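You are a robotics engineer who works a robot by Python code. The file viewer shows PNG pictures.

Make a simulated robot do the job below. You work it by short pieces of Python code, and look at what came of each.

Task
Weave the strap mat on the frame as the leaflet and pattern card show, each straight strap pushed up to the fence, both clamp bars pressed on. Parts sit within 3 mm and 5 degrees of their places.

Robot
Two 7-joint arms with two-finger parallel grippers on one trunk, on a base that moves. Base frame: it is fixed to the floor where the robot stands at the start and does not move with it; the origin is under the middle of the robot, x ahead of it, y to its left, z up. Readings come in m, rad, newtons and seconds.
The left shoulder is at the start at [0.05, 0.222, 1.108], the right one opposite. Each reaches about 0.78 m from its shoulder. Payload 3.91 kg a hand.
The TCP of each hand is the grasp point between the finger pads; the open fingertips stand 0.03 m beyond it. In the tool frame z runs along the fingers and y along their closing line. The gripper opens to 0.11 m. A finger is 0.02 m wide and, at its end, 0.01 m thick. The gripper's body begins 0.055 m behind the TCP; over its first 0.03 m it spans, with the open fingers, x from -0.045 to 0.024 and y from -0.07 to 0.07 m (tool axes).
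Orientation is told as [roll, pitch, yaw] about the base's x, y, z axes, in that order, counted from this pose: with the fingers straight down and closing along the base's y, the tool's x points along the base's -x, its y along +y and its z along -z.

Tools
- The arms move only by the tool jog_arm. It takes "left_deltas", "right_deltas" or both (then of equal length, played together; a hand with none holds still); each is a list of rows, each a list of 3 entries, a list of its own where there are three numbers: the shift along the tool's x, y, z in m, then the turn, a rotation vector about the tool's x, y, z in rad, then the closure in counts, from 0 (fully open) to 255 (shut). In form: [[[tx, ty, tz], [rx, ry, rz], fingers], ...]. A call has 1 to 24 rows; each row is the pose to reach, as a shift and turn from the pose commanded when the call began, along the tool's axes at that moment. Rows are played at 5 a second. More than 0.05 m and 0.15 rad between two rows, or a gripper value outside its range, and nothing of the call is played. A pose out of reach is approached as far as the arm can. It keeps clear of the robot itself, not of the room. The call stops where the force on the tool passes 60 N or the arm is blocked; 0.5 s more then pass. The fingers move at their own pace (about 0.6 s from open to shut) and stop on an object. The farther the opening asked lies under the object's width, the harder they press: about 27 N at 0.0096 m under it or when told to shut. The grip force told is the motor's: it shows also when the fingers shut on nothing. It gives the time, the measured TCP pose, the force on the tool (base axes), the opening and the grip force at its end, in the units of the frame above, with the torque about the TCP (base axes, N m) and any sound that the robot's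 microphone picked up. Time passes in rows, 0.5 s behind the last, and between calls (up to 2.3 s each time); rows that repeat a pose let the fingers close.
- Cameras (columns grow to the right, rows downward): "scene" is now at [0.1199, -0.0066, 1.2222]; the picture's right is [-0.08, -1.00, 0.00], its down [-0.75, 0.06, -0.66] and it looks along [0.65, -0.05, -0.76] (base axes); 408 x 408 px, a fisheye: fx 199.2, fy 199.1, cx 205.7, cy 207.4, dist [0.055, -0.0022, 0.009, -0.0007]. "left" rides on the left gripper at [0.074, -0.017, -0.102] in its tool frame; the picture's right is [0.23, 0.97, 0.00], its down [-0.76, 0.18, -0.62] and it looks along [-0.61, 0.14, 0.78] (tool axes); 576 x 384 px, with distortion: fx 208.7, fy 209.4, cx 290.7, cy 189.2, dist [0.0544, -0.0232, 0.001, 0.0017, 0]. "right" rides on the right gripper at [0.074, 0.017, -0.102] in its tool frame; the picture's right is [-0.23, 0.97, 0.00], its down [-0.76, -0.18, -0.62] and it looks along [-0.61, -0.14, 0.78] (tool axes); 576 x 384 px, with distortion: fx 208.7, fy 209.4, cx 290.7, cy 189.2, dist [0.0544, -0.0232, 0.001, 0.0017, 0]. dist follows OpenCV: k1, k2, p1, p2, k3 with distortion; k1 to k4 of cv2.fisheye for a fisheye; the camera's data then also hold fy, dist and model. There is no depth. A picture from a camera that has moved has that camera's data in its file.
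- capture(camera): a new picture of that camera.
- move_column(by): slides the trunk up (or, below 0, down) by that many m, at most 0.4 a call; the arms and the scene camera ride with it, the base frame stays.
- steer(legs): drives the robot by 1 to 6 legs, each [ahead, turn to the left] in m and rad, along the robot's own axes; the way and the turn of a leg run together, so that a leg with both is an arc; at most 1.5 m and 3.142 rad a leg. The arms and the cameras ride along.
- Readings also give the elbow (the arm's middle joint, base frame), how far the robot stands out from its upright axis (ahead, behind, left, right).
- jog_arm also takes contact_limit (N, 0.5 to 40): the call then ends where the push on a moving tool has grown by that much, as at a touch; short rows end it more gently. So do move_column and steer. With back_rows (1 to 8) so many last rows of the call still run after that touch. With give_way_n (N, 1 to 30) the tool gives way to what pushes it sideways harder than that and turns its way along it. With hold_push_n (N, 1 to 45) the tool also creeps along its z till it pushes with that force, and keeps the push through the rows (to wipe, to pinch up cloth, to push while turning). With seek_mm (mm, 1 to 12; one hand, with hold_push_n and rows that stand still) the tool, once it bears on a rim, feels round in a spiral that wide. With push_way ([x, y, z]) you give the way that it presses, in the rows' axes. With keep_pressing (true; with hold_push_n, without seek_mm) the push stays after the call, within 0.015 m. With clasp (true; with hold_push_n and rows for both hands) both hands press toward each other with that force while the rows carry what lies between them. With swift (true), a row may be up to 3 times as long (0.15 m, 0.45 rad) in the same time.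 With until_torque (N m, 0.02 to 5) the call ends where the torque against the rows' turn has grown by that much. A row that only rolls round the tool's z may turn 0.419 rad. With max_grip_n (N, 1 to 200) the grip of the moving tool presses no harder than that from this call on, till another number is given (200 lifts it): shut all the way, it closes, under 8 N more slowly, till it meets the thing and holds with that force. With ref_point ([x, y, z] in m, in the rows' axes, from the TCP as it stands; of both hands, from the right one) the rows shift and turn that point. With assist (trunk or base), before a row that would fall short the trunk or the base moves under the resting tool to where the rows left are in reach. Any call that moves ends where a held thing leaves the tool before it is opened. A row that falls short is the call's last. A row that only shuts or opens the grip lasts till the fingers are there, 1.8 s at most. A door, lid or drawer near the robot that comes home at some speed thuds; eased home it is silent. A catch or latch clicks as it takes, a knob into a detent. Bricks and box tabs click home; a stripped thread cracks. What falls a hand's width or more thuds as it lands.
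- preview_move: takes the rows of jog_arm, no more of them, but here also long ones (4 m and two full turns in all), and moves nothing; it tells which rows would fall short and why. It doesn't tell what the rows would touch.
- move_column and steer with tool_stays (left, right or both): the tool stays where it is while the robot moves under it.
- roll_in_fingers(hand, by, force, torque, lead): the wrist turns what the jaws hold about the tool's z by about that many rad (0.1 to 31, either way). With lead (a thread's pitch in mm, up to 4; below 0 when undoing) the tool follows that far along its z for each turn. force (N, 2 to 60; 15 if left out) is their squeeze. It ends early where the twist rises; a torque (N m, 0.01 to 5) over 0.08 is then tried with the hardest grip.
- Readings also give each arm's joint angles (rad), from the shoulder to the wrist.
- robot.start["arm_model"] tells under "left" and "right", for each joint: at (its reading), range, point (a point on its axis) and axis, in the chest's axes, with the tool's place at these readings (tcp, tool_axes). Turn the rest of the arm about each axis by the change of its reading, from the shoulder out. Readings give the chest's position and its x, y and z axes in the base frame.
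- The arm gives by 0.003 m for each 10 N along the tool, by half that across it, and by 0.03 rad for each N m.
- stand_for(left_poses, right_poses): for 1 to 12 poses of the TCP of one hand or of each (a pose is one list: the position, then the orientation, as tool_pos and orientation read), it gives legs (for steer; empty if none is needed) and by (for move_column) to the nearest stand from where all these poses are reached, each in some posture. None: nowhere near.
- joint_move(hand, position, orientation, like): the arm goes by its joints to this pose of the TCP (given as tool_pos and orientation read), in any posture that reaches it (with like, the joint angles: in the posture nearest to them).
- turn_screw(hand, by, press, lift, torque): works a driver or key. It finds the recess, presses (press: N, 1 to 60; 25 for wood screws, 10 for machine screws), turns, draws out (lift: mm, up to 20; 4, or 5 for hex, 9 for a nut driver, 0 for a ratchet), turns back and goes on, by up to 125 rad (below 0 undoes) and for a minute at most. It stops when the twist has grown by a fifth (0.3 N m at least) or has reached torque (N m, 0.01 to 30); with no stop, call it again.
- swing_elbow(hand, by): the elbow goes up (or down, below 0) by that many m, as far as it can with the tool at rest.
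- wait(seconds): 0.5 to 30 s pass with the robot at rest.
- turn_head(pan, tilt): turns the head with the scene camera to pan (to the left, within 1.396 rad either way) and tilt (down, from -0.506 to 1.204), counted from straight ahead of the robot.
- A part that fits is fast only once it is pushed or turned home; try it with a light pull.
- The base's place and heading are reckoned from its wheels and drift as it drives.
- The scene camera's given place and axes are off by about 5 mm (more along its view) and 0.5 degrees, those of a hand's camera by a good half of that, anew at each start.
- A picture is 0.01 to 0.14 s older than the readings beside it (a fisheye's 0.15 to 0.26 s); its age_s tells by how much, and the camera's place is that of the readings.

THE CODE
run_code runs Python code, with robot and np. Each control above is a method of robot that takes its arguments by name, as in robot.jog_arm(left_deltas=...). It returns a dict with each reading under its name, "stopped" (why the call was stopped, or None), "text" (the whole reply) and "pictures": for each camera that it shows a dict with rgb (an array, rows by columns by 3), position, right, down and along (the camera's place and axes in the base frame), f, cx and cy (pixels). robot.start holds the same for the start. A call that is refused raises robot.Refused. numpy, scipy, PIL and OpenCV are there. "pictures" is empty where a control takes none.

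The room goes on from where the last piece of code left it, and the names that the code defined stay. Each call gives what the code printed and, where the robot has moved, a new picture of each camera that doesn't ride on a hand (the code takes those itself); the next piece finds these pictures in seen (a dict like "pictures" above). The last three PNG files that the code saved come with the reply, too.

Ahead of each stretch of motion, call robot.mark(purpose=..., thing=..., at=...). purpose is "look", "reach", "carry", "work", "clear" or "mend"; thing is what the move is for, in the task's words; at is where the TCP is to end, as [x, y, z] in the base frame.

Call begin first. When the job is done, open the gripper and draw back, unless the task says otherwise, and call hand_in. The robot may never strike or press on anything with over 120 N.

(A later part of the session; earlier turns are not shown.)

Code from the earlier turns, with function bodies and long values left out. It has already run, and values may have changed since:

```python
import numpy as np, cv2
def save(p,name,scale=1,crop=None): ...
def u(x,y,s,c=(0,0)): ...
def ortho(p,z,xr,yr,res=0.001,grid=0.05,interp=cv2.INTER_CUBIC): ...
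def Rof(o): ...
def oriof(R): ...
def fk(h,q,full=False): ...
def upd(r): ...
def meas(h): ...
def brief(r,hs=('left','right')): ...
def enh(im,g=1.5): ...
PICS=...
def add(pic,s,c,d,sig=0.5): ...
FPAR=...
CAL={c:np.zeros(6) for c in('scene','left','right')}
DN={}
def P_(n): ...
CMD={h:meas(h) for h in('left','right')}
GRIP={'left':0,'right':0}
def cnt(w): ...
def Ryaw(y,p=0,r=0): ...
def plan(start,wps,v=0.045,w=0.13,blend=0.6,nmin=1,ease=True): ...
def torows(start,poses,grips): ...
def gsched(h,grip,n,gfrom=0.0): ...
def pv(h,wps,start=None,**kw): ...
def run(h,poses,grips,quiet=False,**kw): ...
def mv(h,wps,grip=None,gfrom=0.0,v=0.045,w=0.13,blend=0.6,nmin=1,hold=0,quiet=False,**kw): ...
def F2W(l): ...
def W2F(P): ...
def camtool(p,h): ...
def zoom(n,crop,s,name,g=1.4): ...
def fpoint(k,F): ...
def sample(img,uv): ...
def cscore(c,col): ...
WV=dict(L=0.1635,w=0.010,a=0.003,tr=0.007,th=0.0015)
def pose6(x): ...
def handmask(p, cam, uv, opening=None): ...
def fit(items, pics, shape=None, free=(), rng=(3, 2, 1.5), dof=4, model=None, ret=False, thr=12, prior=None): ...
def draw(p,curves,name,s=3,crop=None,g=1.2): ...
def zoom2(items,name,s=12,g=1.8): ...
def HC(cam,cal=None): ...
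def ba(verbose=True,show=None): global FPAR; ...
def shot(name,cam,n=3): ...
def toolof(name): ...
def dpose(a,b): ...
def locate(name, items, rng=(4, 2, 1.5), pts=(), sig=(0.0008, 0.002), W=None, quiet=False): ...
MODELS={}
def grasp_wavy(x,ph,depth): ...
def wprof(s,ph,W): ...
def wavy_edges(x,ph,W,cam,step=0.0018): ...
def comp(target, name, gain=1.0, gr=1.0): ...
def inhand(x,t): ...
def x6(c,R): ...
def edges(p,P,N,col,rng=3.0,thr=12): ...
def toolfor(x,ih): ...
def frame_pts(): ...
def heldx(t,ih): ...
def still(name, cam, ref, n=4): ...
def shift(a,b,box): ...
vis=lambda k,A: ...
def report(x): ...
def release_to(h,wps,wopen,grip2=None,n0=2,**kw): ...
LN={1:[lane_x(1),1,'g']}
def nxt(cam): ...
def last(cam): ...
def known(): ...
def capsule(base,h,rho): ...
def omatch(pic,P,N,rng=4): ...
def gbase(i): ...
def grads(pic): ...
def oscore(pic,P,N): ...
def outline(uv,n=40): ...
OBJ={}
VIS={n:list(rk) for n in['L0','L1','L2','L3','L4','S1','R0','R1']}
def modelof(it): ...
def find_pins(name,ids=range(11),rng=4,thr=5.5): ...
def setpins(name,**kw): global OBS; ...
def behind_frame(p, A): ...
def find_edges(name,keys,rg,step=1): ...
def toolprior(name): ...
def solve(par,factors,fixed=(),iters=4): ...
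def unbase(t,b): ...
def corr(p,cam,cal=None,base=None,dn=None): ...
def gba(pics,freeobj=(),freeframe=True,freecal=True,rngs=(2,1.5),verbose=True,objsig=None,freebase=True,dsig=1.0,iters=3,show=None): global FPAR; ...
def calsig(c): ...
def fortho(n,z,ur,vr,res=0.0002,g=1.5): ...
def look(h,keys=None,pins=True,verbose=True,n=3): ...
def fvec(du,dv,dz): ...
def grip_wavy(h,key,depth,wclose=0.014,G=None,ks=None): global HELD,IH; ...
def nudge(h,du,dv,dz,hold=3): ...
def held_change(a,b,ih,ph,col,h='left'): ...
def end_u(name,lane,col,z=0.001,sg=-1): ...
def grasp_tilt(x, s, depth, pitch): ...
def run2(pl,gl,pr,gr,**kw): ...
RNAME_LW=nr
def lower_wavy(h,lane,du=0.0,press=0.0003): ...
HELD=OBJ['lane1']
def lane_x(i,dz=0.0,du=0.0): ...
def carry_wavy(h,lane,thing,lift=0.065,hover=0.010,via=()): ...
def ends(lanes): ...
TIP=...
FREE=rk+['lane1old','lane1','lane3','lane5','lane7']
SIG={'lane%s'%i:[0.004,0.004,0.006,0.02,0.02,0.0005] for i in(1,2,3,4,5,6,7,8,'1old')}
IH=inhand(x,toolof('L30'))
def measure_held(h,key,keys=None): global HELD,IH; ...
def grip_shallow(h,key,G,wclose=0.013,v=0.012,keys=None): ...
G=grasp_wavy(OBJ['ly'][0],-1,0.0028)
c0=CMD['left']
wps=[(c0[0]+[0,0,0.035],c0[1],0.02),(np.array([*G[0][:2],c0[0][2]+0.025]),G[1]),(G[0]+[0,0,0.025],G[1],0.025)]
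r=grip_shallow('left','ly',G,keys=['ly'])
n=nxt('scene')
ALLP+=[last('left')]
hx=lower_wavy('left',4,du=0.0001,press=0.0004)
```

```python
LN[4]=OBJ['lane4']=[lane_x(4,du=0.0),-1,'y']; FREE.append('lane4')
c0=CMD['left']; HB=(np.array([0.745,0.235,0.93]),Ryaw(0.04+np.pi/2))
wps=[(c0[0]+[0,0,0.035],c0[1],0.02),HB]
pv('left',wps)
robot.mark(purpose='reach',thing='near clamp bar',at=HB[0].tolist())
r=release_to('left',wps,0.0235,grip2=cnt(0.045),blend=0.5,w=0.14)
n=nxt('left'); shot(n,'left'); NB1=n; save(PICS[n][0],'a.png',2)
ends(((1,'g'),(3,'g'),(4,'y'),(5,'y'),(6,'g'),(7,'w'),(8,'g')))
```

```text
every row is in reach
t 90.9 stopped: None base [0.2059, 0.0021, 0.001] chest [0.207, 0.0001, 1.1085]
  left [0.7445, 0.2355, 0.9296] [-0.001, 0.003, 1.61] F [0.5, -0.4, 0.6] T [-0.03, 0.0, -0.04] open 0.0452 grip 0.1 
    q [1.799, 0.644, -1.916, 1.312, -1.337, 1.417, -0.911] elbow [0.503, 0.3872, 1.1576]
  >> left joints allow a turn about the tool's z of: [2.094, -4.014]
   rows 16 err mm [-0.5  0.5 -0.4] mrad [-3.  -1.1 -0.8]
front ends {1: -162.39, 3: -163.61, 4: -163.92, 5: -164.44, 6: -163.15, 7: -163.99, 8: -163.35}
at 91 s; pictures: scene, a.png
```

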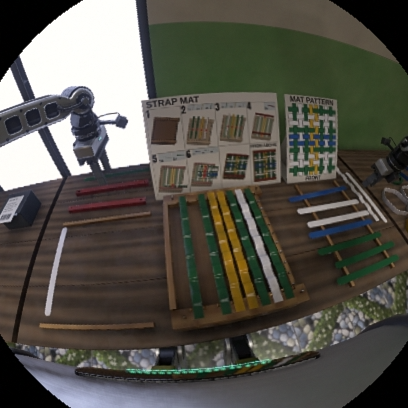

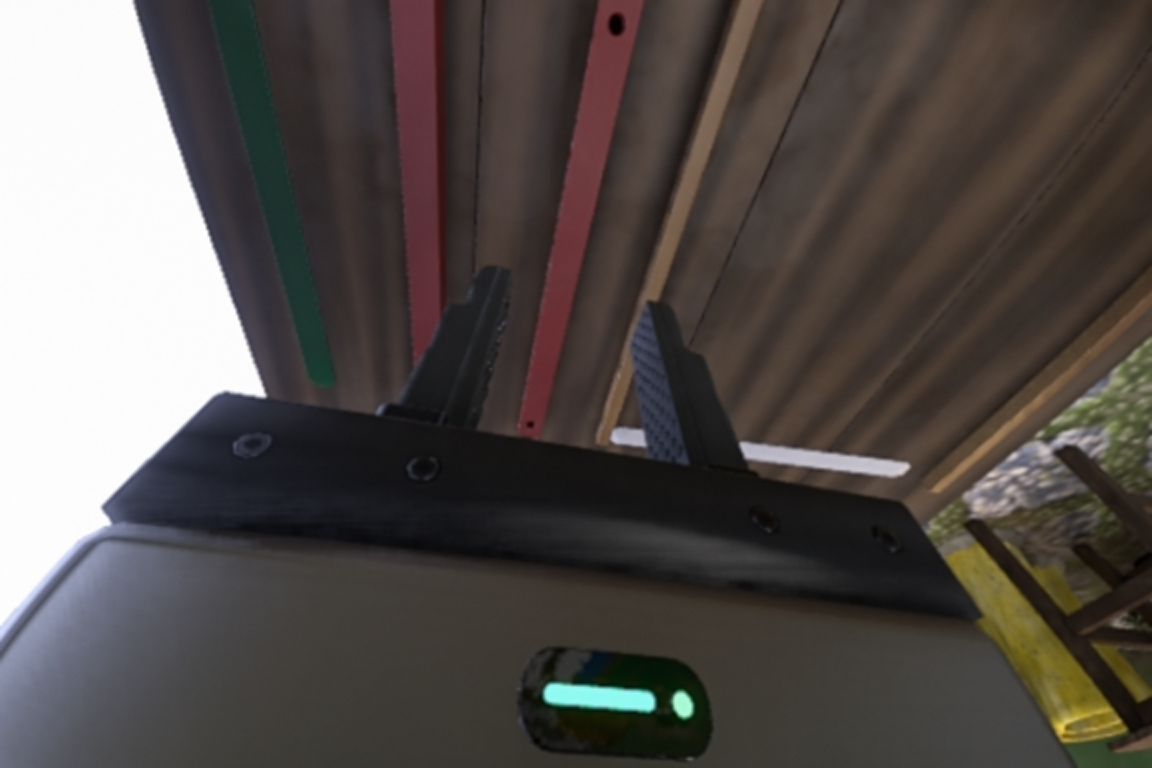

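```python
op=PICS[RNAME_LW][0]['opening']
TIP+=[('right',op,1,-1,np.array(u(380,185,14,(235,140)))),('right',op,-1,-1,np.array(u(493,490,14,(235,140)))),('right',op,1,1,np.array(u(228,188,14,(290,130))))]
save(ortho(P_(RNAME_LW),0.792,(0.56,0.86),(-0.70,-0.28),0.0003,0.02),'a.png')
save(ortho(P_('R4'),0.792,(0.40,0.80),(-0.70,-0.28),0.0003,0.02),'b.png')
save(ortho(P_('L31'),0.792,(0.54,0.74),(-0.42,-0.28),0.00015,0.02),'c.png')
```

```text
at 91 s; pictures: a.png, b.png, c.png
```

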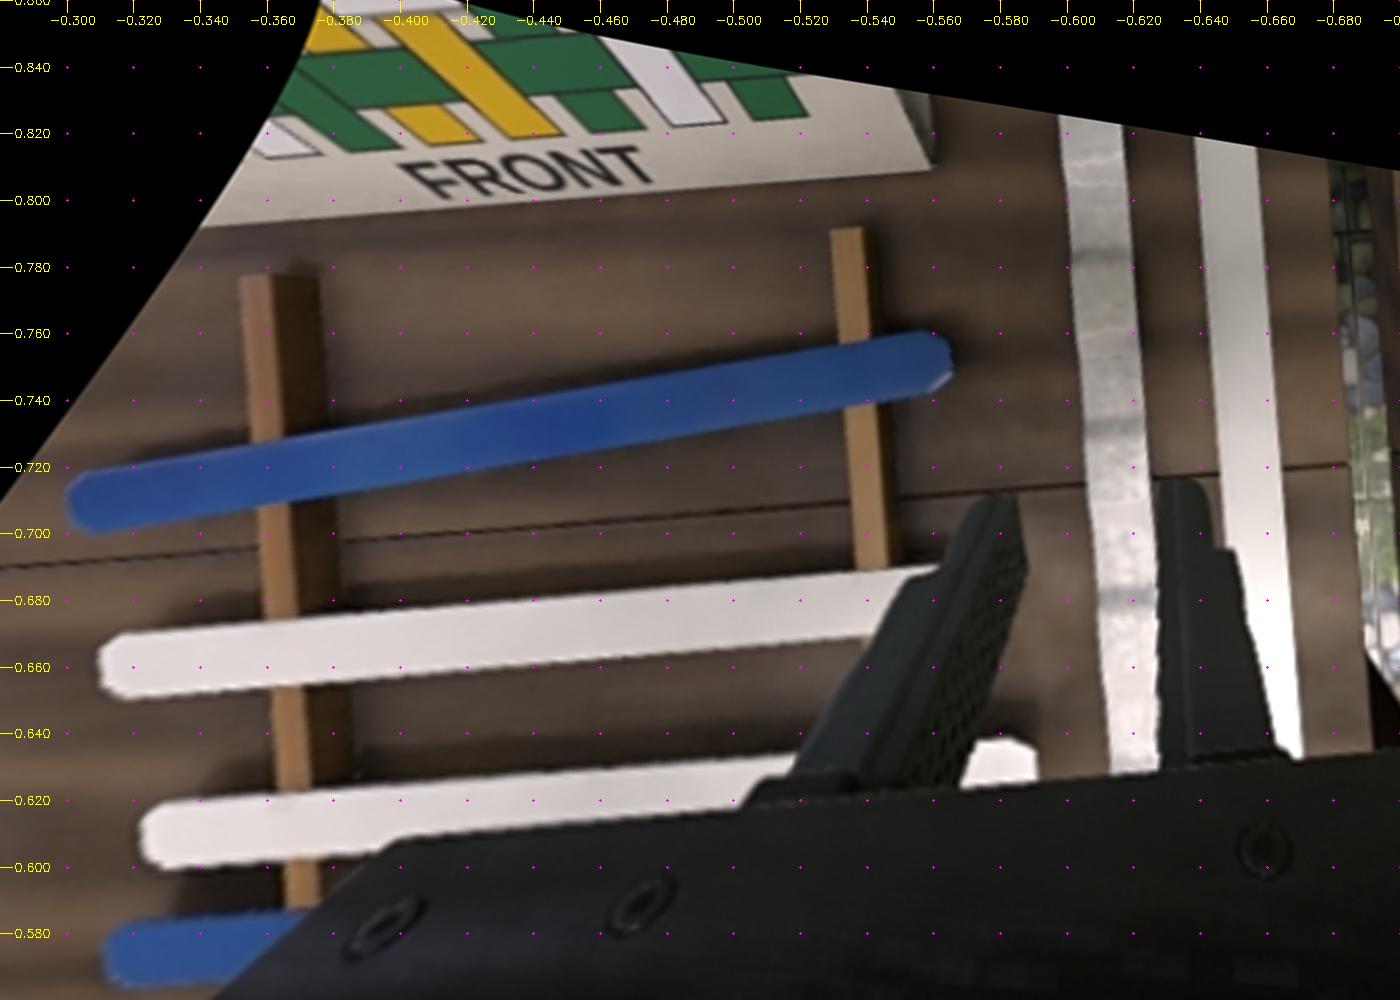

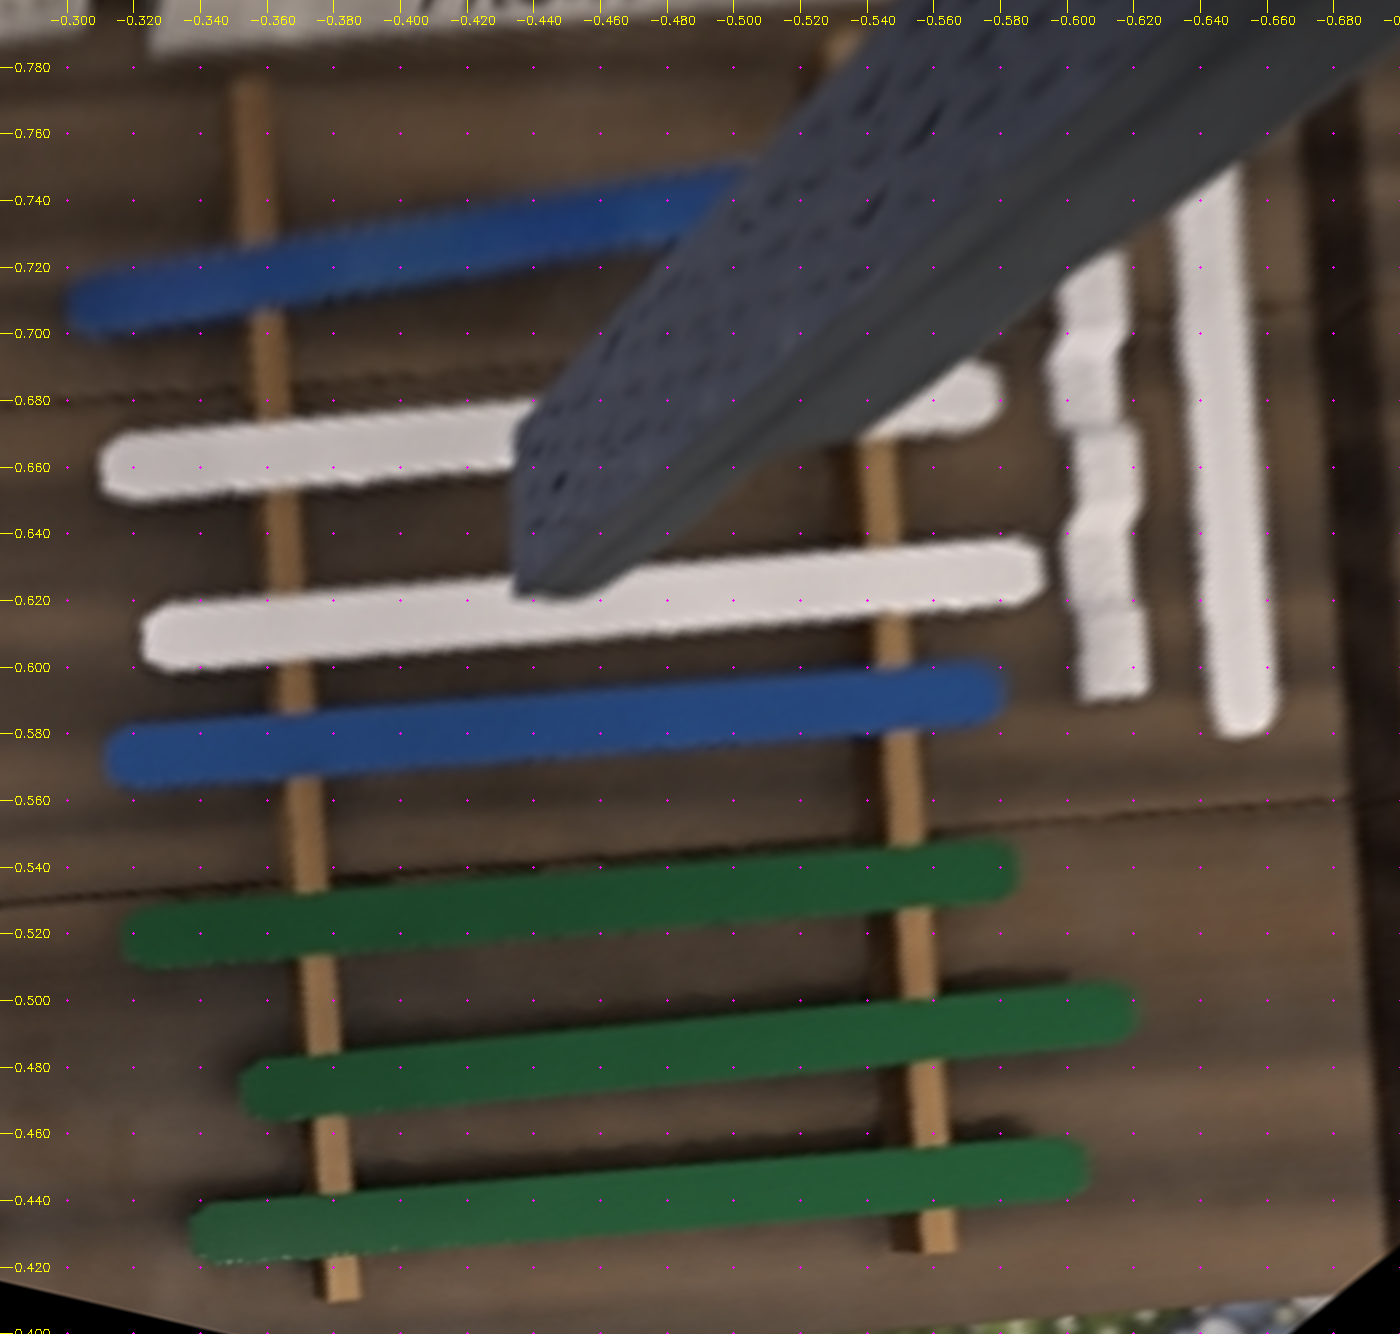

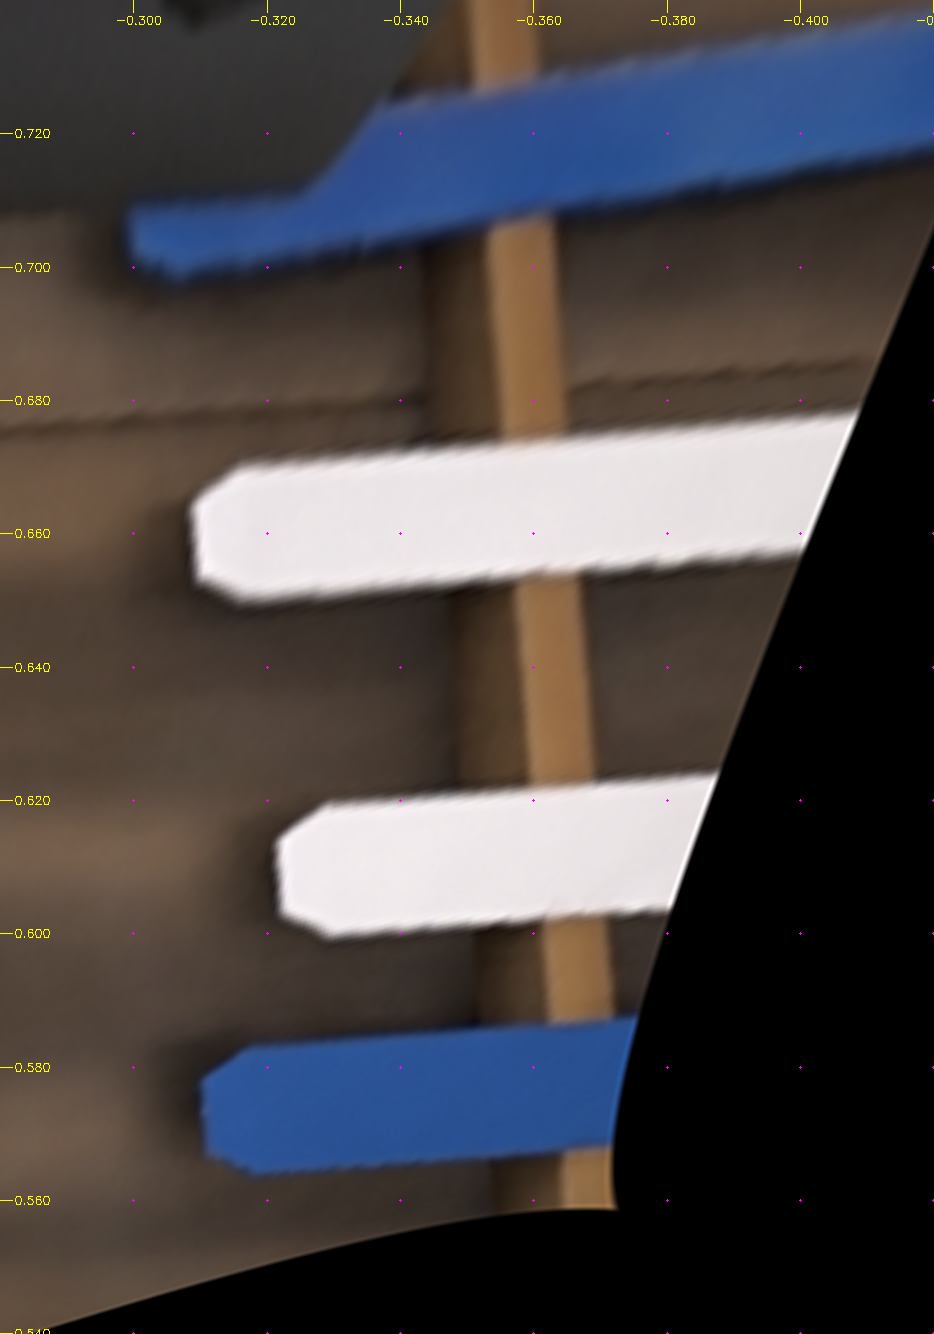

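```python
SW=dict(L=0.135,w=0.0098,cl=0.007,cw=0.0042,th=0.0006)
def straight_edges(x,kind,W,cam,step=0.003):
    c,R=pose6(x); cl=R.T@(cam-c); A=[];B=[];N=[]
    def seg(p0,p1,n,out,f0=0.15):
        p0,p1,out=map(np.array,(p0,p1,out)); t=np.linspace(f0,1-f0,n)[:,None]; P=p0+t*(p1-p0)
        dz=np.where(((cl[:2]-P)@out)>0,-W['th']/2,W['th']/2)[:,None]; d=(p1-p0)/np.linalg.norm(p1-p0)
        A.append(np.hstack([P,dz])); B.append(np.hstack([P+d*0.0005,dz])); N.append(np.hstack([P+out*0.002,dz]))
    L,w,a,b=W['L'],W['w'],W['cl'],W['cw']
    for s in(1,-1):
        seg((-L+a,s*w),(L-a,s*w),100,(0,s),0.01); seg((s*L,-w+b),(s*L,w-b),9,(s,0))
        for t in(1,-1): seg((s*(L-a),t*w),(s*L,t*(w-b)),4,(s*0.5,t*0.86),0.25)
    T=lambda X: np.concatenate(X)@R.T+c
    return T(A),T(B),T(N)
MODELS['s']=(straight_edges,SW)
def sx(p0,p1,z):
    p0,p1=np.array(p0),np.array(p1); d=p1-p0; return np.array([*((p0+p1)/2),z,np.arctan2(d[1],d[0]),0,0])
OBJ['sg1']=[sx((0.450,-0.607),(0.430,-0.337),0.792),'s','g']; OBJ['sg2']=[sx((0.497,-0.621),(0.473,-0.352),0.792),'s','g']; OBJ['sg3']=[sx((0.539,-0.586),(0.518,-0.316),0.792),'s','g']
OBJ['sb1']=[sx((0.593,-0.581),(0.573,-0.311),0.792),'s','b']; OBJ['sw1']=[sx((0.629,-0.592),(0.609,-0.322),0.792),'s','w']; OBJ['sw2']=[sx((0.682,-0.579),(0.659,-0.309),0.792),'s','w']
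OBJ['sb2']=[sx((0.752,-0.566),(0.708,-0.300),0.792),'s','b']; OBJ['sw3']=[sx((0.585,-0.663),(0.854,-0.641),0.780),'s','w']
OBJ['lw'][0]=np.array([0.758,-0.611,0.7822,0.08,0,0])
SR=['sg1','sg2','sg3','sb1','sw1','sw2','sb2','sw3']
for n in['R1','R4','R0','S1',RNAME_LW]: VIS[n]=VIS.get(n,[])+SR+['lw']
VIS['S1']=[k for k in VIS['S1'] if k not in('sb2','lw','sw3')]
for n in['L22','L31','L32','L37']: VIS[n]=VIS[n]+['sb1','sw1','sw2','sb2']
n=nxt('scene'); shot(n,'scene',8); SN=n; VIS[n]=SR+['lw']+['lane%d'%k for k in LN]; DN[n]=np.zeros(6)
ALLP+=[RNAME_LW,SN]; DN[RNAME_LW]=toolprior(RNAME_LW)/2
for k in SR+['lw']: SIG[k]=[0.01,0.01,0.003,0.1,0.0005,0.0005]
SIG['lw'][2]=0.0004
sd=gba(ALLP,FREE+SR+['lw'],objsig=SIG,rngs=(4,2,1.5),show=[RNAME_LW,SN,'R1','R4'])
X,W=fit({k:OBJ[k] for k in SR},['R1','R4',RNAME_LW,'L22','L31','L37'],shape=SW,free=('L','w','cl','cw'),model=straight_edges,rng=(1.5,)); SW.update(W)
```

```text
x=0.5662(0.2) y=-0.0797(0.2) yaw=0.0797(0.6) z=0.8232(0.4) pitch=0.0270(0.0) gp=0.0271(0.0) gv=-0.1126(0.1) gz=0.0009(0.3) pu=0.1432(0.1) pz=0.0023(0.3) pv=-0.0001(0.1) cu=0.1567(0.1) cv=0.1225(0.2) cz=0.0104(0.4) ri=0.1393(0.1) ro=0.1762(0.2) vl=0.1479(0.2) vr=0.1359(0.2) li=0.1642(0.2) lv=0.1080(0.3) lz=0.0008(0.5) fi=0.1361(0.3) fz=0.0084(0.4) flz=-0.0131(0.7) gi=-0.1071(0.6) tz=0.0300(0.2) tw=0.0097(0.1) to=0.0010(0.1)
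scene [-0.9 -0.7  0.5  2.6  3.3  7.6  0.  -0.  -0.   0.   0.   0.   0.   0. ] 
   sd [0.6 0.6 0.6 1.4 1.3 1.3 0.1 0.  0.1 0.1 0.1 0.1 0.  0. ]
left [ 1.7  1.6  2.7  0.7  5.6 -1.3 -0.   0.  -0.1  0.   0.   0.   0.   0. ] 
   sd [0.1 0.2 0.4 0.4 0.5 0.5 0.1 0.  0.1 0.1 0.1 0.  0.  0. ]
right [ 3.1 -1.5 -3.1 -0.3 -0.   1.7  0.  -0.  -0.  -0.   0.   0.   0.   0. ] 
   sd [0.2 0.2 0.4 1.1 0.9 0.9 0.1 0.  0.1 0.1 0.1 0.1 0.  0. ]
bias {'g': -0.07, 'w': 0.02, 'y': -0.06, 'b': -0.08, 'r': 0.0} {'g': -0.02, 'w': 0.08, 'y': 0.03, 'b': -0.02, 'r': 0.0}
R9 D [ 1.  -1.2  0.5 -2.3 -0.4  1. ] sb1:30/0.11 sw1:53/0.14 sw2:184/0.13 sb2:234/0.20 sw3:96/0.27 lw:164/0.11
     true-read [ 0.2 -1.6  1.1 -2.6 -2.3 -0.8] true-cmd [-0.2 -0.2  0.3  2.2 -1.9  2.2] sd [0.4 0.3 0.4 1.1 1.2 1. ]
S17 D [-0.4  0.  -0.6  0.3 -1.4 -0.6] sg1:234/0.20 sg2:234/0.17 sg3:234/0.04 sb1:234/0.03 sw1:234/0.06 sw2:234/0.09 sb2:234/0.04 sw3:234/0.05 lw:351/0.09 lane1:388/0.19 lane3:387/0.07 lane5:388/0.14 lane7:387/0.18 lane8:388/0.22 lane6:385/0.25 lane4:388/0.08
R1 D [ 0.2 -1.3 -1.1 -1.9 -1.3 -0.4] pts:50/0.78 g4:78/0.37 y:183/0.15 sg1:234/0.20 sg2:234/0.17 sg3:234/0.19 sb1:234/0.10 sw1:204/0.10 sw2:100/0.08 sb2:146/0.12 sw3:115/0.06 lw:120/0.12
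R4 D [ 0.5 -1.3 -1.1 -2.1 -1.6 -0.8] pts:26/0.77 y:183/0.16 lane1old:270/0.15 sg1:234/0.20 sg2:234/0.16 sg3:234/0.19 sb1:234/0.10 sw1:204/0.11 sw2:100/0.09 sb2:147/0.16 sw3:116/0.09 lw:121/0.08
     true-read [-0.5 -0.   0.3  0.8  0.6 -0.5] true-cmd [-0.1 -0.2  0.3  0.8  0.6 -0.5] sd [0.3 0.3 0.3 0.8 1.  0.8]
g1 [ 0.5306  0.3072  0.7927  0.0754 -0.0002 -0.0008] frame [ -4.7 388.5 -30.5] [-4.3 -0.2 -0.8] sd [0.3 0.2 0.4 0.7 0.3 0.5]
g2 [0.5332 0.2721 0.7928 0.0765 0.0003 0.0003] frame [ -4.9 353.4 -30.4] [-3.2  0.3  0.3] sd [0.3 0.2 0.4 0.8 0.4 0.5]
g3 [0.536  0.2371 0.7929 0.0768 0.0004 0.0001] frame [ -4.9 318.2 -30.3] [-2.9  0.4  0.1] sd [0.3 0.2 0.4 0.8 0.4 0.5]
w [ 0.5388  0.2021  0.7929  0.077   0.     -0.0003] frame [ -4.9 283.1 -30.3] [-2.7  0.  -0.3] sd [0.3 0.1 0.4 0.6 0.3 0.5]
g4 [0.5415 0.1672 0.7926 0.0775 0.0008 0.0008] frame [ -5.  248.1 -30.6] [-2.3  0.8  0.8] sd [0.2 0.1 0.4 0.6 0.3 0.5]
y [ 0.5432  0.1174  0.7926  0.0702 -0.0003 -0.0008] frame [ -7.2 198.3 -30.6] [-9.5 -0.3 -0.8] sd [0.2 0.1 0.4 0.6 0.3 0.5]
ly [ 0.647   0.4483  0.7832  0.0724 -0.0009 -0.0005] frame [122.6 519.9 -40. ] [-7.3 -0.9 -0.5] sd [0.3 0.2 0.4 1.  0.4 0.5]
lane1old [0.558  0.0143 0.8253 0.0765 0.0038 0.0002] frame [-0.7 94.3  2.1] [-3.3  3.8  0.2] sd [0.2 0.1 0.3 0.7 0.5 0.5]
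lane1 [ 0.5595  0.0146  0.8246  0.0788 -0.0001  0.0004] frame [ 0.8 94.5  1.4] [-0.9 -0.1  0.4] sd [0.2 0.1 0.3 0.8 0.7 0.5]
lane3 [ 0.5625 -0.0392  0.8243  0.0792 -0.0002 -0.    ] frame [-0.5 40.7  1.1] [-0.5 -0.2 -0. ] sd [0.2 0.1 0.3 0.6 0.5 0.5]
lane5 [ 0.5679 -0.0933  0.8243  0.0782  0.0002 -0.0004] frame [  0.6 -13.7   1.1] [-1.6  0.2 -0.4] sd [0.2 0.1 0.3 0.7 0.6 0.5]
lane7 [ 0.5715 -0.1473  0.8242  0.0768 -0.0039 -0.0005] frame [ -0.2 -67.8   1. ] [-3.  -3.9 -0.5] sd [0.2 0.1 0.3 0.8 0.9 0.5]
lane8 [ 0.574  -0.1744  0.8241  0.0801 -0.0016  0.0001] frame [  0.2 -95.    0.9] [ 0.4 -1.6  0.1] sd [0.3 0.2 0.4 1.5 2.8 0.5]
lane6 [ 0.5698 -0.1203  0.8236  0.0772  0.0001 -0.    ] frame [  0.4 -40.7   0.4] [-2.6  0.1 -0. ] sd [0.3 0.2 0.5 1.7 4.8 0.5]
lane4 [ 0.566  -0.0663  0.824   0.0815 -0.0153  0.    ] frame [ 0.8 13.3  0.8] [  1.8 -15.3   0. ] sd [ 0.9  0.5  2.6  2.7 11.6  0.5]
sg1 [ 0.4398 -0.4725  0.7907  1.6495  0.0001  0.    ] frame [-157.3 -381.4  -32.5] [1569.8    0.1    0. ] sd [0.3 0.3 0.4 0.8 0.5 0.5]
sg2 [ 0.4849 -0.4876  0.7906  1.6635  0.      0.    ] frame [-113.6 -400.1  -32.6] [1583.8    0.     0. ] sd [0.3 0.3 0.5 0.8 0.5 0.5]
sg3 [ 0.5294 -0.4519  0.7906  1.6498 -0.      0.    ] frame [ -66.4 -368.1  -32.6] [1570.1   -0.     0. ] sd [0.3 0.3 0.5 0.9 0.5 0.5]
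sb1 [ 0.583  -0.4464  0.7911  1.6474  0.0002  0.    ] frame [ -12.5 -366.9  -32.1] [1567.7    0.2    0. ] sd [0.3 0.2 0.4 0.9 0.5 0.5]
sw1 [ 0.6194 -0.4577  0.7913  1.6484  0.0001  0.    ] frame [  22.9 -381.   -31.9] [1568.7    0.1    0. ] sd [0.3 0.2 0.4 0.9 0.5 0.5]
sw2 [ 0.6714 -0.4448  0.7913  1.6564  0.0002 -0.0001] frame [  75.7 -372.3  -31.9] [1576.7    0.2   -0.1] sd [0.3 0.2 0.3 1.  0.5 0.5]
sb2 [ 0.7312 -0.4331  0.7909  1.7403 -0.0002 -0.    ] frame [ 136.3 -365.4  -32.4] [1660.5   -0.2   -0. ] sd [0.3 0.3 0.3 1.  0.5 0.5]
sw3 [ 0.7192 -0.6584  0.7797  0.0782  0.0001  0.    ] frame [ 106.4 -589.   -43.5] [-1.5  0.1  0. ] sd [0.5 0.4 0.4 1.5 0.5 0.5]
lw [ 0.7585 -0.6131  0.7822  0.0792 -0.     -0.    ] frame [ 149.2 -547.   -41. ] [-0.5 -0.  -0. ] sd [0.5 0.3 0.3 1.2 0.5 0.5]
fit: {'R1': (1501, 0.09), 'R4': (1503, 0.1), 'R9': (597, 0.09), 'L22': (204, 0.12), 'L31': (247, 0.1), 'L37': (138, 0.13)} {'L': np.float64(0.13521), 'w': np.float64(0.00969), 'cl': np.float64(0.00713), 'cw': np.float64(0.00412)}
at 91 s; pictures: none, as the robot has not moved
```

```python
G=grasp_tilt(OBJ['lw'][0],-0.0405,0.0032,0.3); C=comp(G,RNAME_LW,1,0.7)
robot.mark(purpose='reach',thing='white wavy strap for lane 2',at=G[0].tolist())
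r=mv('right',[(C[0]+[0,0,0.014],C[1])],v=0.02,blend=0.4)
KR=['lw','sw3','sb2','sw2','sw1']
n=look('right',KR,pins=False); print(dpose(toolof(n),G)); save(PICS[n][0],'a.png',2)
```

```text
t 92.0 stopped: None base [0.2059, 0.0021, 0.001] chest [0.207, 0.0001, 1.1085]
  right [0.7154, -0.6156, 0.8272] [-0.003, 0.301, -3.062] F [0.0, 0.0, 0.0] T [0.01, -0.01, 0.05] open 0.03 grip 0.0 
    q [1.203, 1.011, -1.215, 0.52, -1.518, 1.18, -0.646] elbow [0.4203, -0.4641, 1.0517]
  >> right joints allow a turn about the tool's z of: [3.491, -2.269]
   rows 4 err mm [0.3 0.7 0.7] mrad [ 4.5 -2.1  2.9]
R10 D [ 1.4 -0.2 -0.1 -3.5 -0.9 -0.2] lw:143/0.21 sw3:82/0.13 sb2:179/0.18 sw2:143/0.13 sw1:66/0.24
     true-read [-0.5 -2.1 -1.3 -1.1 -0.7  0.1] true-cmd [-0.2 -1.3 -0.6  3.4 -2.8  3. ] sd [0.2 0.1 0.1 0.7 1.1 0.3]
[ 0.1 -1.1 13.1  1.8 -1.5  1.4]
at 92 s; pictures: scene, a.png
```

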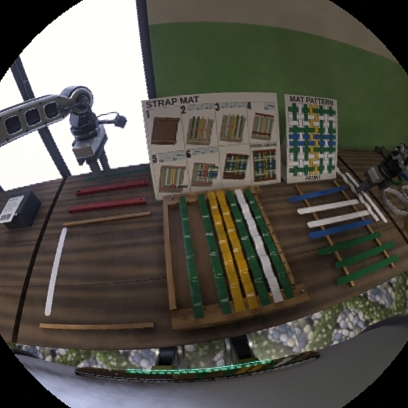

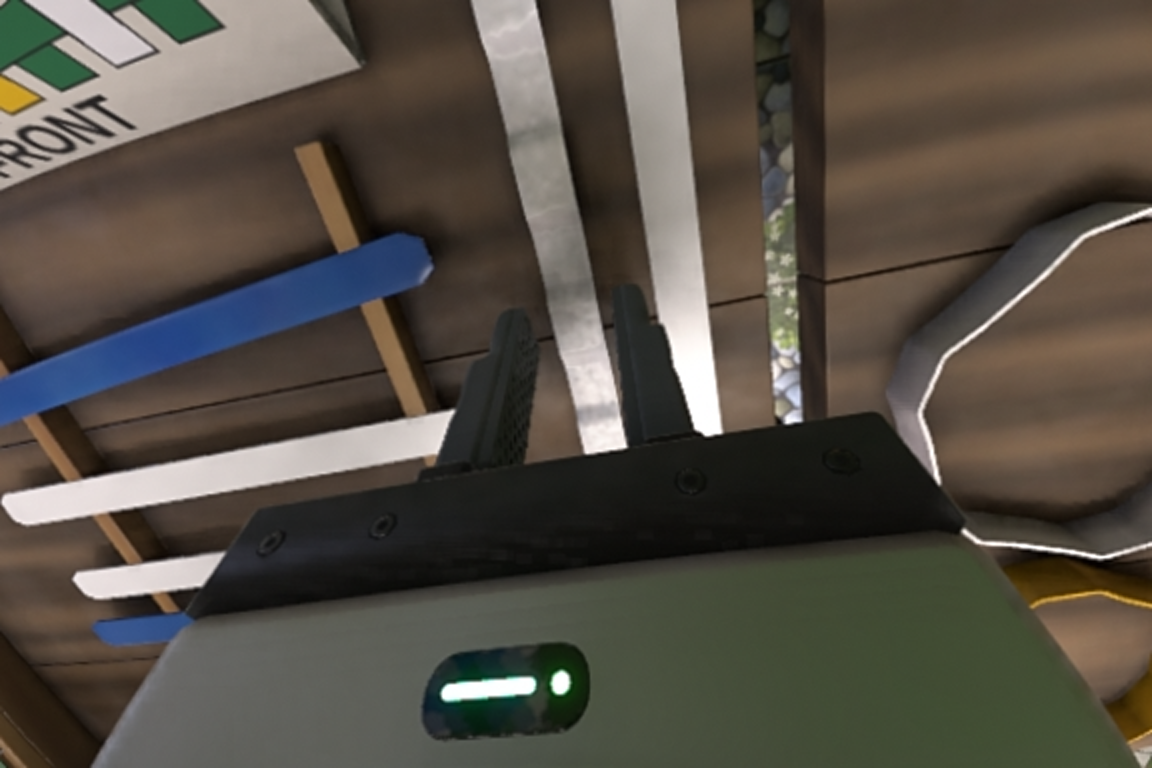

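```python
ALLP.append(n)
r=grip_shallow('right','lw',G,wclose=0.012,v=0.008,keys=KR)
zoom(last('right'),(200,40,380,240),5,'a.png',1.2)
```

```text
t 93.1 stopped: None base [0.2059, 0.0021, 0.001] chest [0.207, 0.0002, 1.1085]
  right [0.7147, -0.6143, 0.812] [-0.003, 0.301, -3.062] F [0.6, -0.6, -0.4] T [0.0, 0.01, 0.0] open 0.03 grip 0.0 
    q [1.176, 0.991, -1.211, 0.497, -1.506, 1.155, -0.66] elbow [0.4223, -0.4599, 1.045]
  >> right joints allow a turn about the tool's z of: [3.665, -2.269]
   rows 3 err mm [-0.3  0.9 -1.4] mrad [ 5.3 -2.7  3.4]
R11 D [ 2.  -1.4 -0.6 -2.6 -0.3 -2. ] lw:128/0.28 sw3:80/0.17 sb2:161/0.20 sw2:130/0.17 sw1:71/0.22
     true-read [ 0.2 -1.7  0.7 -1.7 -1.1  0.2] true-cmd [-0.1 -0.8 -0.8  3.6 -3.8  3.6] sd [0.2 0.1 0.1 0.7 1.1 0.3]
aim [ 0.1  0.6 -0.1  1.3 -1.9  1.5]
t 94.0 stopped: None base [0.2059, 0.0021, 0.001] chest [0.207, 0.0002, 1.1085]
  right [0.7149, -0.6141, 0.812] [-0.004, 0.303, -3.059] F [0.5, 0.4, 1.2] T [0.01, 0.0, 0.03] open 0.018 grip 16.5 
    q [1.176, 0.993, -1.211, 0.497, -1.506, 1.154, -0.66] elbow [0.4216, -0.4591, 1.0443]
  >> right joints allow a turn about the tool's z of: [3.665, -2.269]
   rows 3 err mm [-0.1  1.1 -1.4] mrad [ 6.4 -4.6  6.7]
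R12 D [ 2.1 -1.5 -0.9 -1.5 -0.7 -1.8] sw3:87/0.21 sb2:161/0.18 sw2:134/0.14 sw1:70/0.22 held:99/0.35
     true-read [ 0.3 -1.8  0.4 -1.5 -0.6 -2.6] true-cmd [ 0.2 -0.7 -1.   4.9 -5.2  4.1] sd [0.2 0.1 0.1 0.7 1.1 0.4]
held [ 0.7586 -0.6122  0.7822  0.0777  0.     -0.    ] frame [ 149.3 -546.2  -41. ] [-2.  0. -0.] sd [0.2 0.1 0.1 1.1 0.2 0.2]
moved [ 0.   0.9 -0.1 -1.5  0.   0. ]
in hand [ 0.0325 -0.0001  0.0419] [-0.4745 -0.0044  3.1024]
aim [ 0.3  0.6 -0.4  2.5 -3.3  2. ]
at 94 s; pictures: scene, a.png
```

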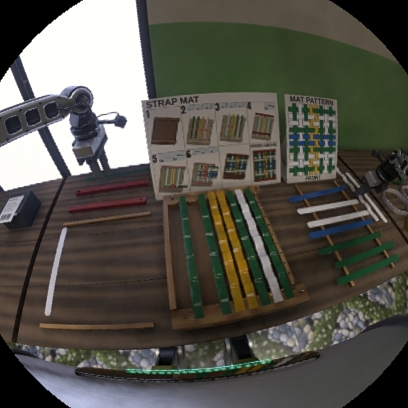

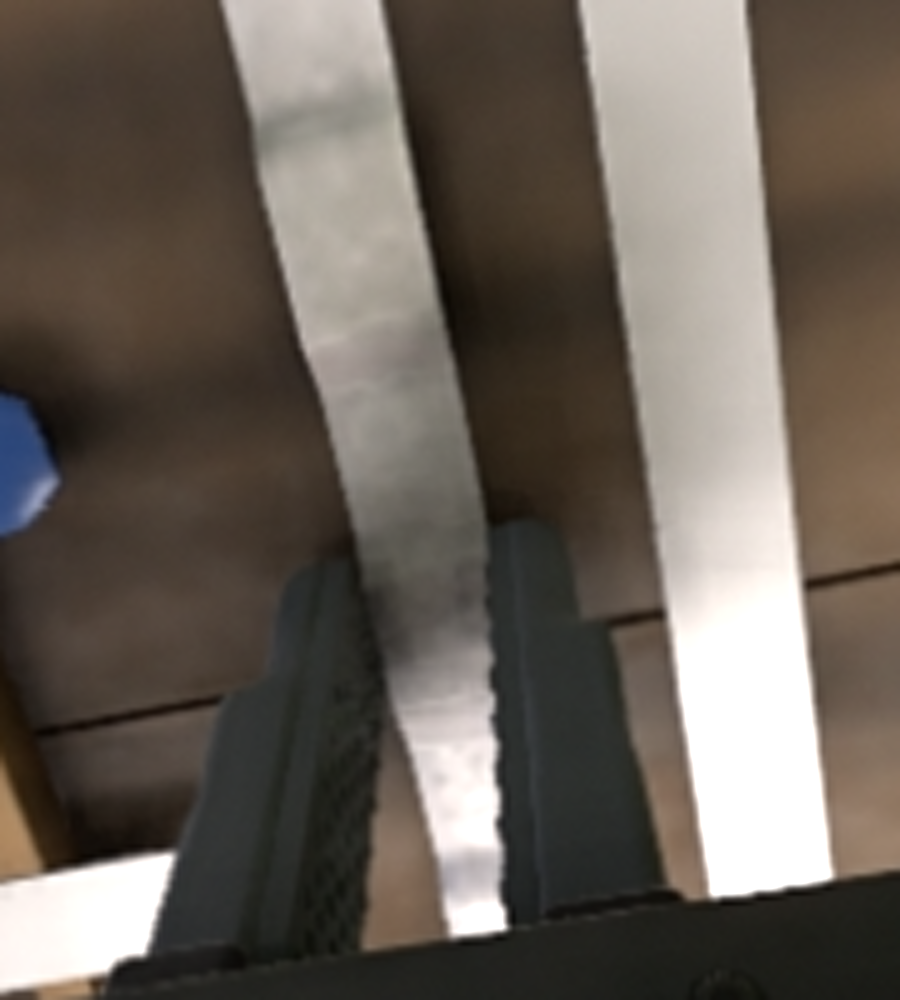

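```python
T=toolfor(lane_x(2,du=0.00025),IH); c0=CMD['right']
via=[(np.array([0.60,-0.575,0.90]),T[1]),(np.array([0.575,-0.30,0.90]),T[1]),(np.array([0.55,-0.10,0.90]),T[1])]
pv('right',[(c0[0]+[-0.01,0,0.07],c0[1])]+via+[(T[0]+[0,0,0.04],T[1]),T])
```

```text
every row is in reach
at 94 s; pictures: scene
```

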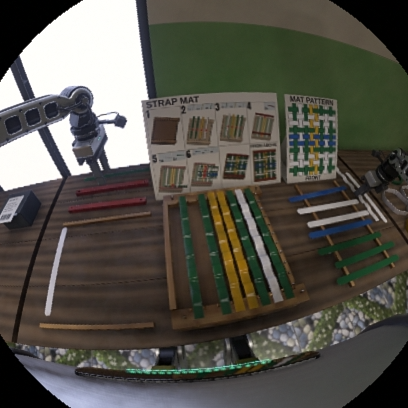

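```python
robot.mark(purpose='carry',thing='white wavy strap to lane 2',at=T[0].tolist())
poses=plan(c0,[(c0[0]+[-0.01,0,0.07],c0[1],0.03)]+via+[(T[0]+[0,0,0.04],T[1]),(T[0]+[0,0,0.013],T[1],0.017)],blend=0.5); print(len(poses))
r=run('right',poses,[GRIP['right']]*len(poses))
LK=['lane%d'%k for k in LN]
n=look('right',LK); hx=heldx(toolof(n),IH); report(hx); q=P_(n)
X2,_=fit({'h':[hx,HELD[1],HELD[2]]},[n],dof=[0,1,3]); report(X2['h'])
draw(q,frame_pts()+[wavy_edges(hx,HELD[1],WV,q['position'])[0]],'a.png',2.5,(0,0,576,330))
ns=nxt('scene'); still(ns,'scene','S4',6); print([round(end_u(ns,l,c),2) for l,c in((3,'g'),(5,'y'),(6,'g'),(7,'w'))],'held',end_u(ns,2,'w',z=W2F(hx[:3])[2]))
```

```text
21
t 98.7 stopped: None base [0.2059, 0.0021, 0.001] chest [0.2066, 0.0002, 1.1049]
  right [0.5184, -0.0171, 0.8684] [-0.007, 0.303, -3.056] F [0.0, 0.3, -0.3] T [0.04, -0.03, 0.04] open 0.018 grip 16.5 
    q [1.297, 0.335, -1.564, 2.238, -2.126, 1.723, 1.765] elbow [0.5304, -0.2994, 1.0293]
  >> right joints allow a turn about the tool's z of: [1.396, -5.061]
   rows 21 err mm [ 0.7 -0.9  0.9] mrad [4.3 0.9 4.5]
R13 D [ 2.8  0.3 -1.4 -0.9 -2.3 -1.6] pts:12/1.06 lane1:109/0.55 lane3:101/0.44 lane5:145/0.31 lane7:141/0.82 lane8:189/0.34 lane6:138/0.42 lane4:151/0.38
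     true-read [-0.1  1.4 -1.1  1.2 -0.9 -1.2] true-cmd [ 0.6  0.4 -0.2  5.6  0.   3.3] sd [0.2 0.1 0.1 0.5 0.7 0.4]
  in frame mm [ 0.9 68.2 13.9] mrad [ 3.3 -0.4  5.5]
fit: {'R13': (98, 0.06)} {}
  in frame mm [ 1.4 68.2 13.9] mrad [ 3.3 -0.4  5.5]
[np.float64(-162.91), np.float64(-163.97), np.float64(-162.87), np.float64(-163.72)] held -162.314523242414
at 99 s; pictures: scene, a.png
```

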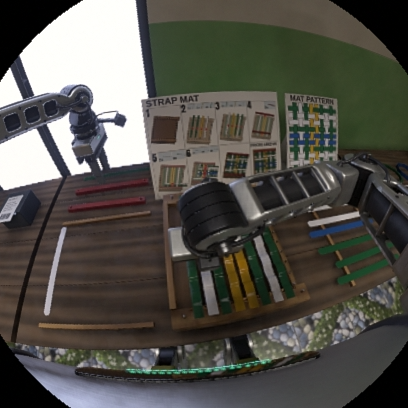

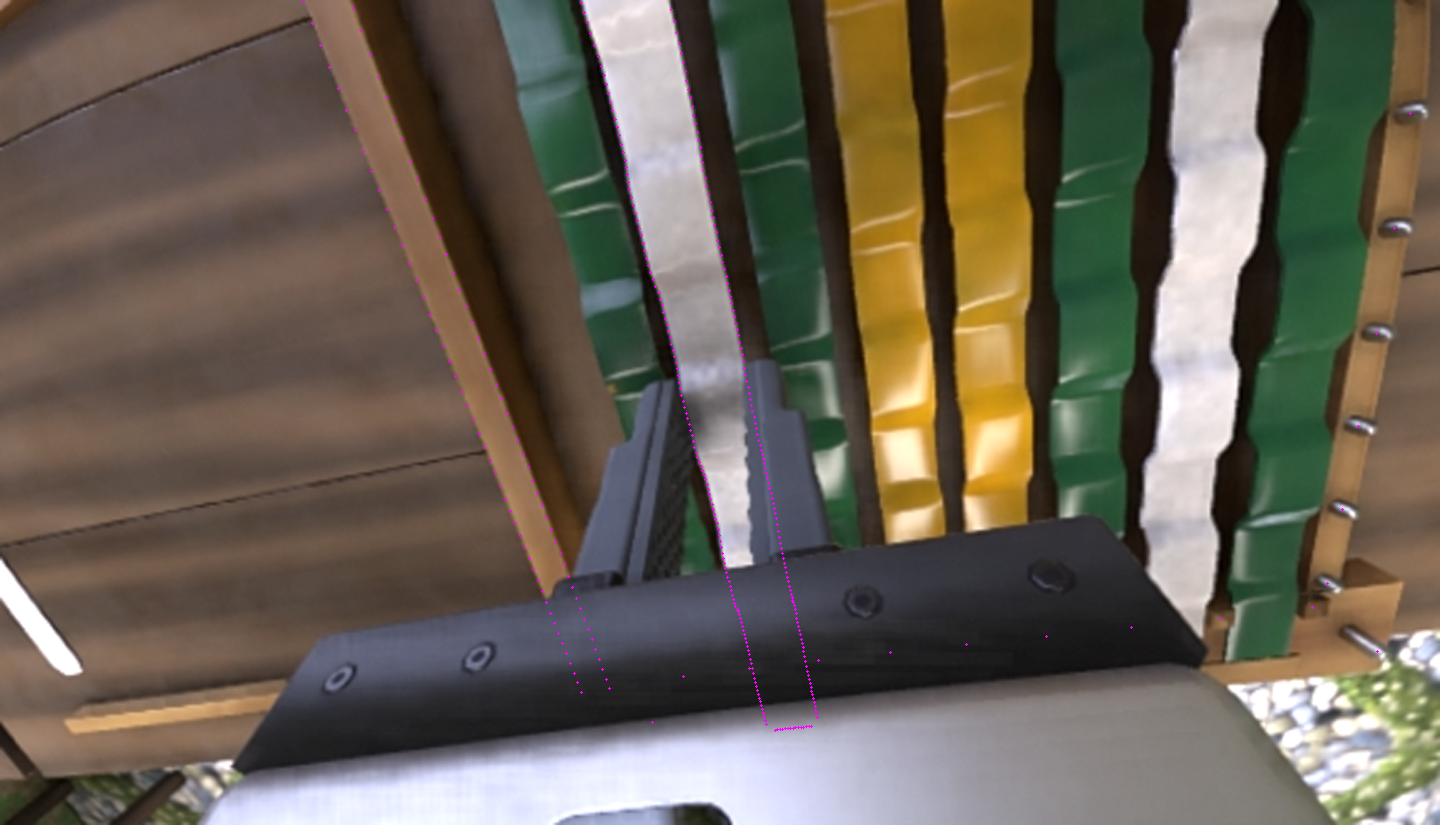

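```python
ALLP+=[last('right')]; NH=last('right')
def lower_wavy(h,lane,du=0.0,press=0.0003,keys=None):
    T=toolfor(lane_x(lane,du=du,dz=-press),IH); C=comp(T,last(h),1,0.8)
    r=mv(h,[(C[0]+[0,0,0.007],C[1]),(C[0],C[1])],v=0.004,blend=0.3,contact_limit=7,hold=2)
    n=look(h,keys); hx=heldx(toolof(n),IH); report(hx); 
    X2,_=fit({'h':[hx,HELD[1],HELD[2]]},[n],dof=[0,1,3]); report(X2['h']); return hx
hx=lower_wavy('right',2,du=-0.0001,press=0.0003,keys=LK)
ends(((1,'g'),(2,'w'),(3,'g'),(4,'y'),(5,'y'),(6,'g'),(7,'w'),(8,'g')))
```

```text
t 100.0 stopped: None base [0.2059, 0.0021, 0.001] chest [0.2066, 0.0002, 1.1049]
  right [0.5167, -0.0163, 0.854] [0.002, 0.302, -3.06] F [-0.2, 0.3, 0.0] T [-0.01, 0.03, 0.0] open 0.018 grip 16.7 
    q [1.274, 0.332, -1.593, 2.227, -2.162, 1.714, 1.773] elbow [0.5322, -0.3003, 1.021]
  >> right joints allow a turn about the tool's z of: [1.396, -5.236]
   rows 6 err mm [-0.1  0.3 -0.3] mrad [0.2 1.2 0.4]
R14 D [ 2.5  0.4 -1.1 -0.7 -0.9 -1.7] pts:8/1.52 lane1:100/0.89 lane3:92/0.67 lane5:135/0.46 lane7:156/1.00 lane8:177/0.44 lane6:127/0.48 lane4:140/0.44
     true-read [ 0.1  0.   0.4  1.  -2.  -2.1] true-cmd [ 0.   0.3  0.1  1.1 -0.8 -1.7] sd [0.2 0.1 0.1 0.5 0.6 0.4]
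  in frame mm [-0.7 67.2  0.9] mrad [-4.3 -0.6 -3.4]
fit: {'R14': (99, 0.06)} {}
  in frame mm [-0.  67.2  0.9] mrad [-3.9 -0.6 -3.4]
front ends {1: -161.82, 2: -162.9, 3: -162.92, 4: -163.51, 5: -163.93, 6: -162.72, 7: -163.56, 8: -163.02}
at 100 s; pictures: scene
```

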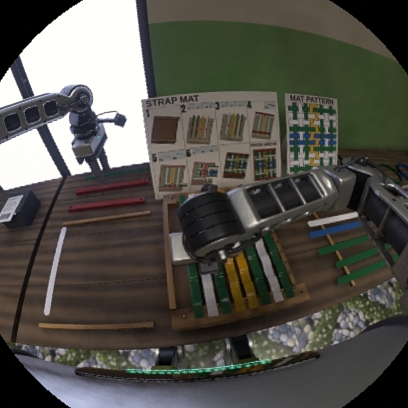

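```python
LN[2]=OBJ['lane2']=[lane_x(2,du=0.0001),-1,'w']; FREE.append('lane2'); LK=['lane%d'%k for k in LN]
c0=CMD['right']; WR=(np.array([0.53,-0.50,0.93]),Ryaw(0.08-np.pi/2))
wps=[(c0[0]+[0,0,0.03],c0[1],0.02),(np.array([0.56,-0.25,0.92]),Ryaw(0.08-0.75*np.pi,0.12)),WR]
pv('right',wps)
robot.mark(purpose='clear',thing='white wavy strap in lane 2',at=WR[0].tolist())
r=release_to('right',wps,0.024,grip2=cnt(0.028),blend=0.5,w=0.14)
n=look('right',SR,pins=False); ALLP.append(n); save(PICS[n][0],'b.png',2)
n=nxt('scene'); shot(n,'scene',8); SN=n; VIS[n]=LK; DN[n]=np.zeros(6); ALLP.append(n)
OBJ['lane5old']=[OBJ['lane5'][0].copy(),1,'y']
for k in ALLP:
    if k[0]=='L' and 'lane5' in VIS.get(k,[]): VIS[k]=[('lane5old' if a=='lane5' else a) for a in VIS[k]]
SIG['lane5old']=SIG['lane5']; FREE.append('lane5old'); ALLP.append('R14')
sd=gba(ALLP,FREE+SR+['lw'],objsig=SIG,rngs=(2,1.5),verbose=False)
for k in sorted(LK): print(k,end=''); report(OBJ[k][0])
print(CAL['right'][:6],CAL['left'][:6],{k:round(FPAR[k],4) for k in('x','y','z','yaw','to')})
zoom(SN,(150,175,320,335),7,'a.png',1.4)
```

```text
every row is in reach
t 103.9 stopped: None base [0.2059, 0.0021, 0.001] chest [0.2067, 0.0002, 1.1047]
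  right [0.5298, -0.4993, 0.9282] [-0.002, 0.005, -1.49] F [-0.3, -0.1, -0.3] T [-0.02, 0.01, 0.0] open 0.0281 grip 0.1 
    q [1.351, 1.688, -1.326, 1.819, -1.534, 1.592, -1.517] elbow [0.2401, -0.5203, 1.1116]
  >> right joints allow a turn about the tool's z of: [4.363, -1.396]
   rows 16 err mm [-0.2  0.7 -1.8] mrad [4.8 2.4 0.8]
R15 D [ 0.3  0.4 -1.6 -2.6 -1.2 -1.5] sg1:90/0.31 sg2:135/0.58 sg3:119/0.11 sb1:120/0.17 sw1:143/0.12 sw2:127/0.15 sb2:111/0.18 sw3:132/0.21
     true-read [-0.1 -1.7 -0.7  0.2 -0.4 -1. ] true-cmd [-0.3 -1.  -2.5  5.   2.  -0.2] sd [0.1 0.3 0.1 0.7 0.5 0.4]
lane1  in frame mm [ 0.8 94.6  1.3] mrad [-0.3  0.4  0.3]
lane2  in frame mm [-0.4 67.3  2. ] mrad [-3.2  3.8 -0. ]
lane3  in frame mm [-0.5 40.7  1.1] mrad [-0.1  0.3 -0.1]
lane4  in frame mm [ 0.2 13.2  1.7] mrad [-1.  -8.3  0. ]
lane5  in frame mm [ -0.3 -13.6   1.7] mrad [ 1.5 -5.   0.1]
lane6  in frame mm [  0.1 -40.5   1.5] mrad [-2.4  2.6  0. ]
lane7  in frame mm [ -0.1 -67.9   1.3] mrad [-1.6  1.1 -0.3]
lane8  in frame mm [  0.2 -95.1   1.1] mrad [ 0.  -0.2 -0.2]
[ 0.0034 -0.0016 -0.0031 -0.0007 -0.0013  0.0015] [ 0.0018  0.0016  0.0026  0.0009  0.0055 -0.0017] {'x': np.float64(0.5661), 'y': np.float64(-0.0796), 'z': np.float64(0.8233), 'yaw': np.float64(0.0799), 'to': np.float64(0.001)}
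at 104 s; pictures: scene, b.png, a.png
```

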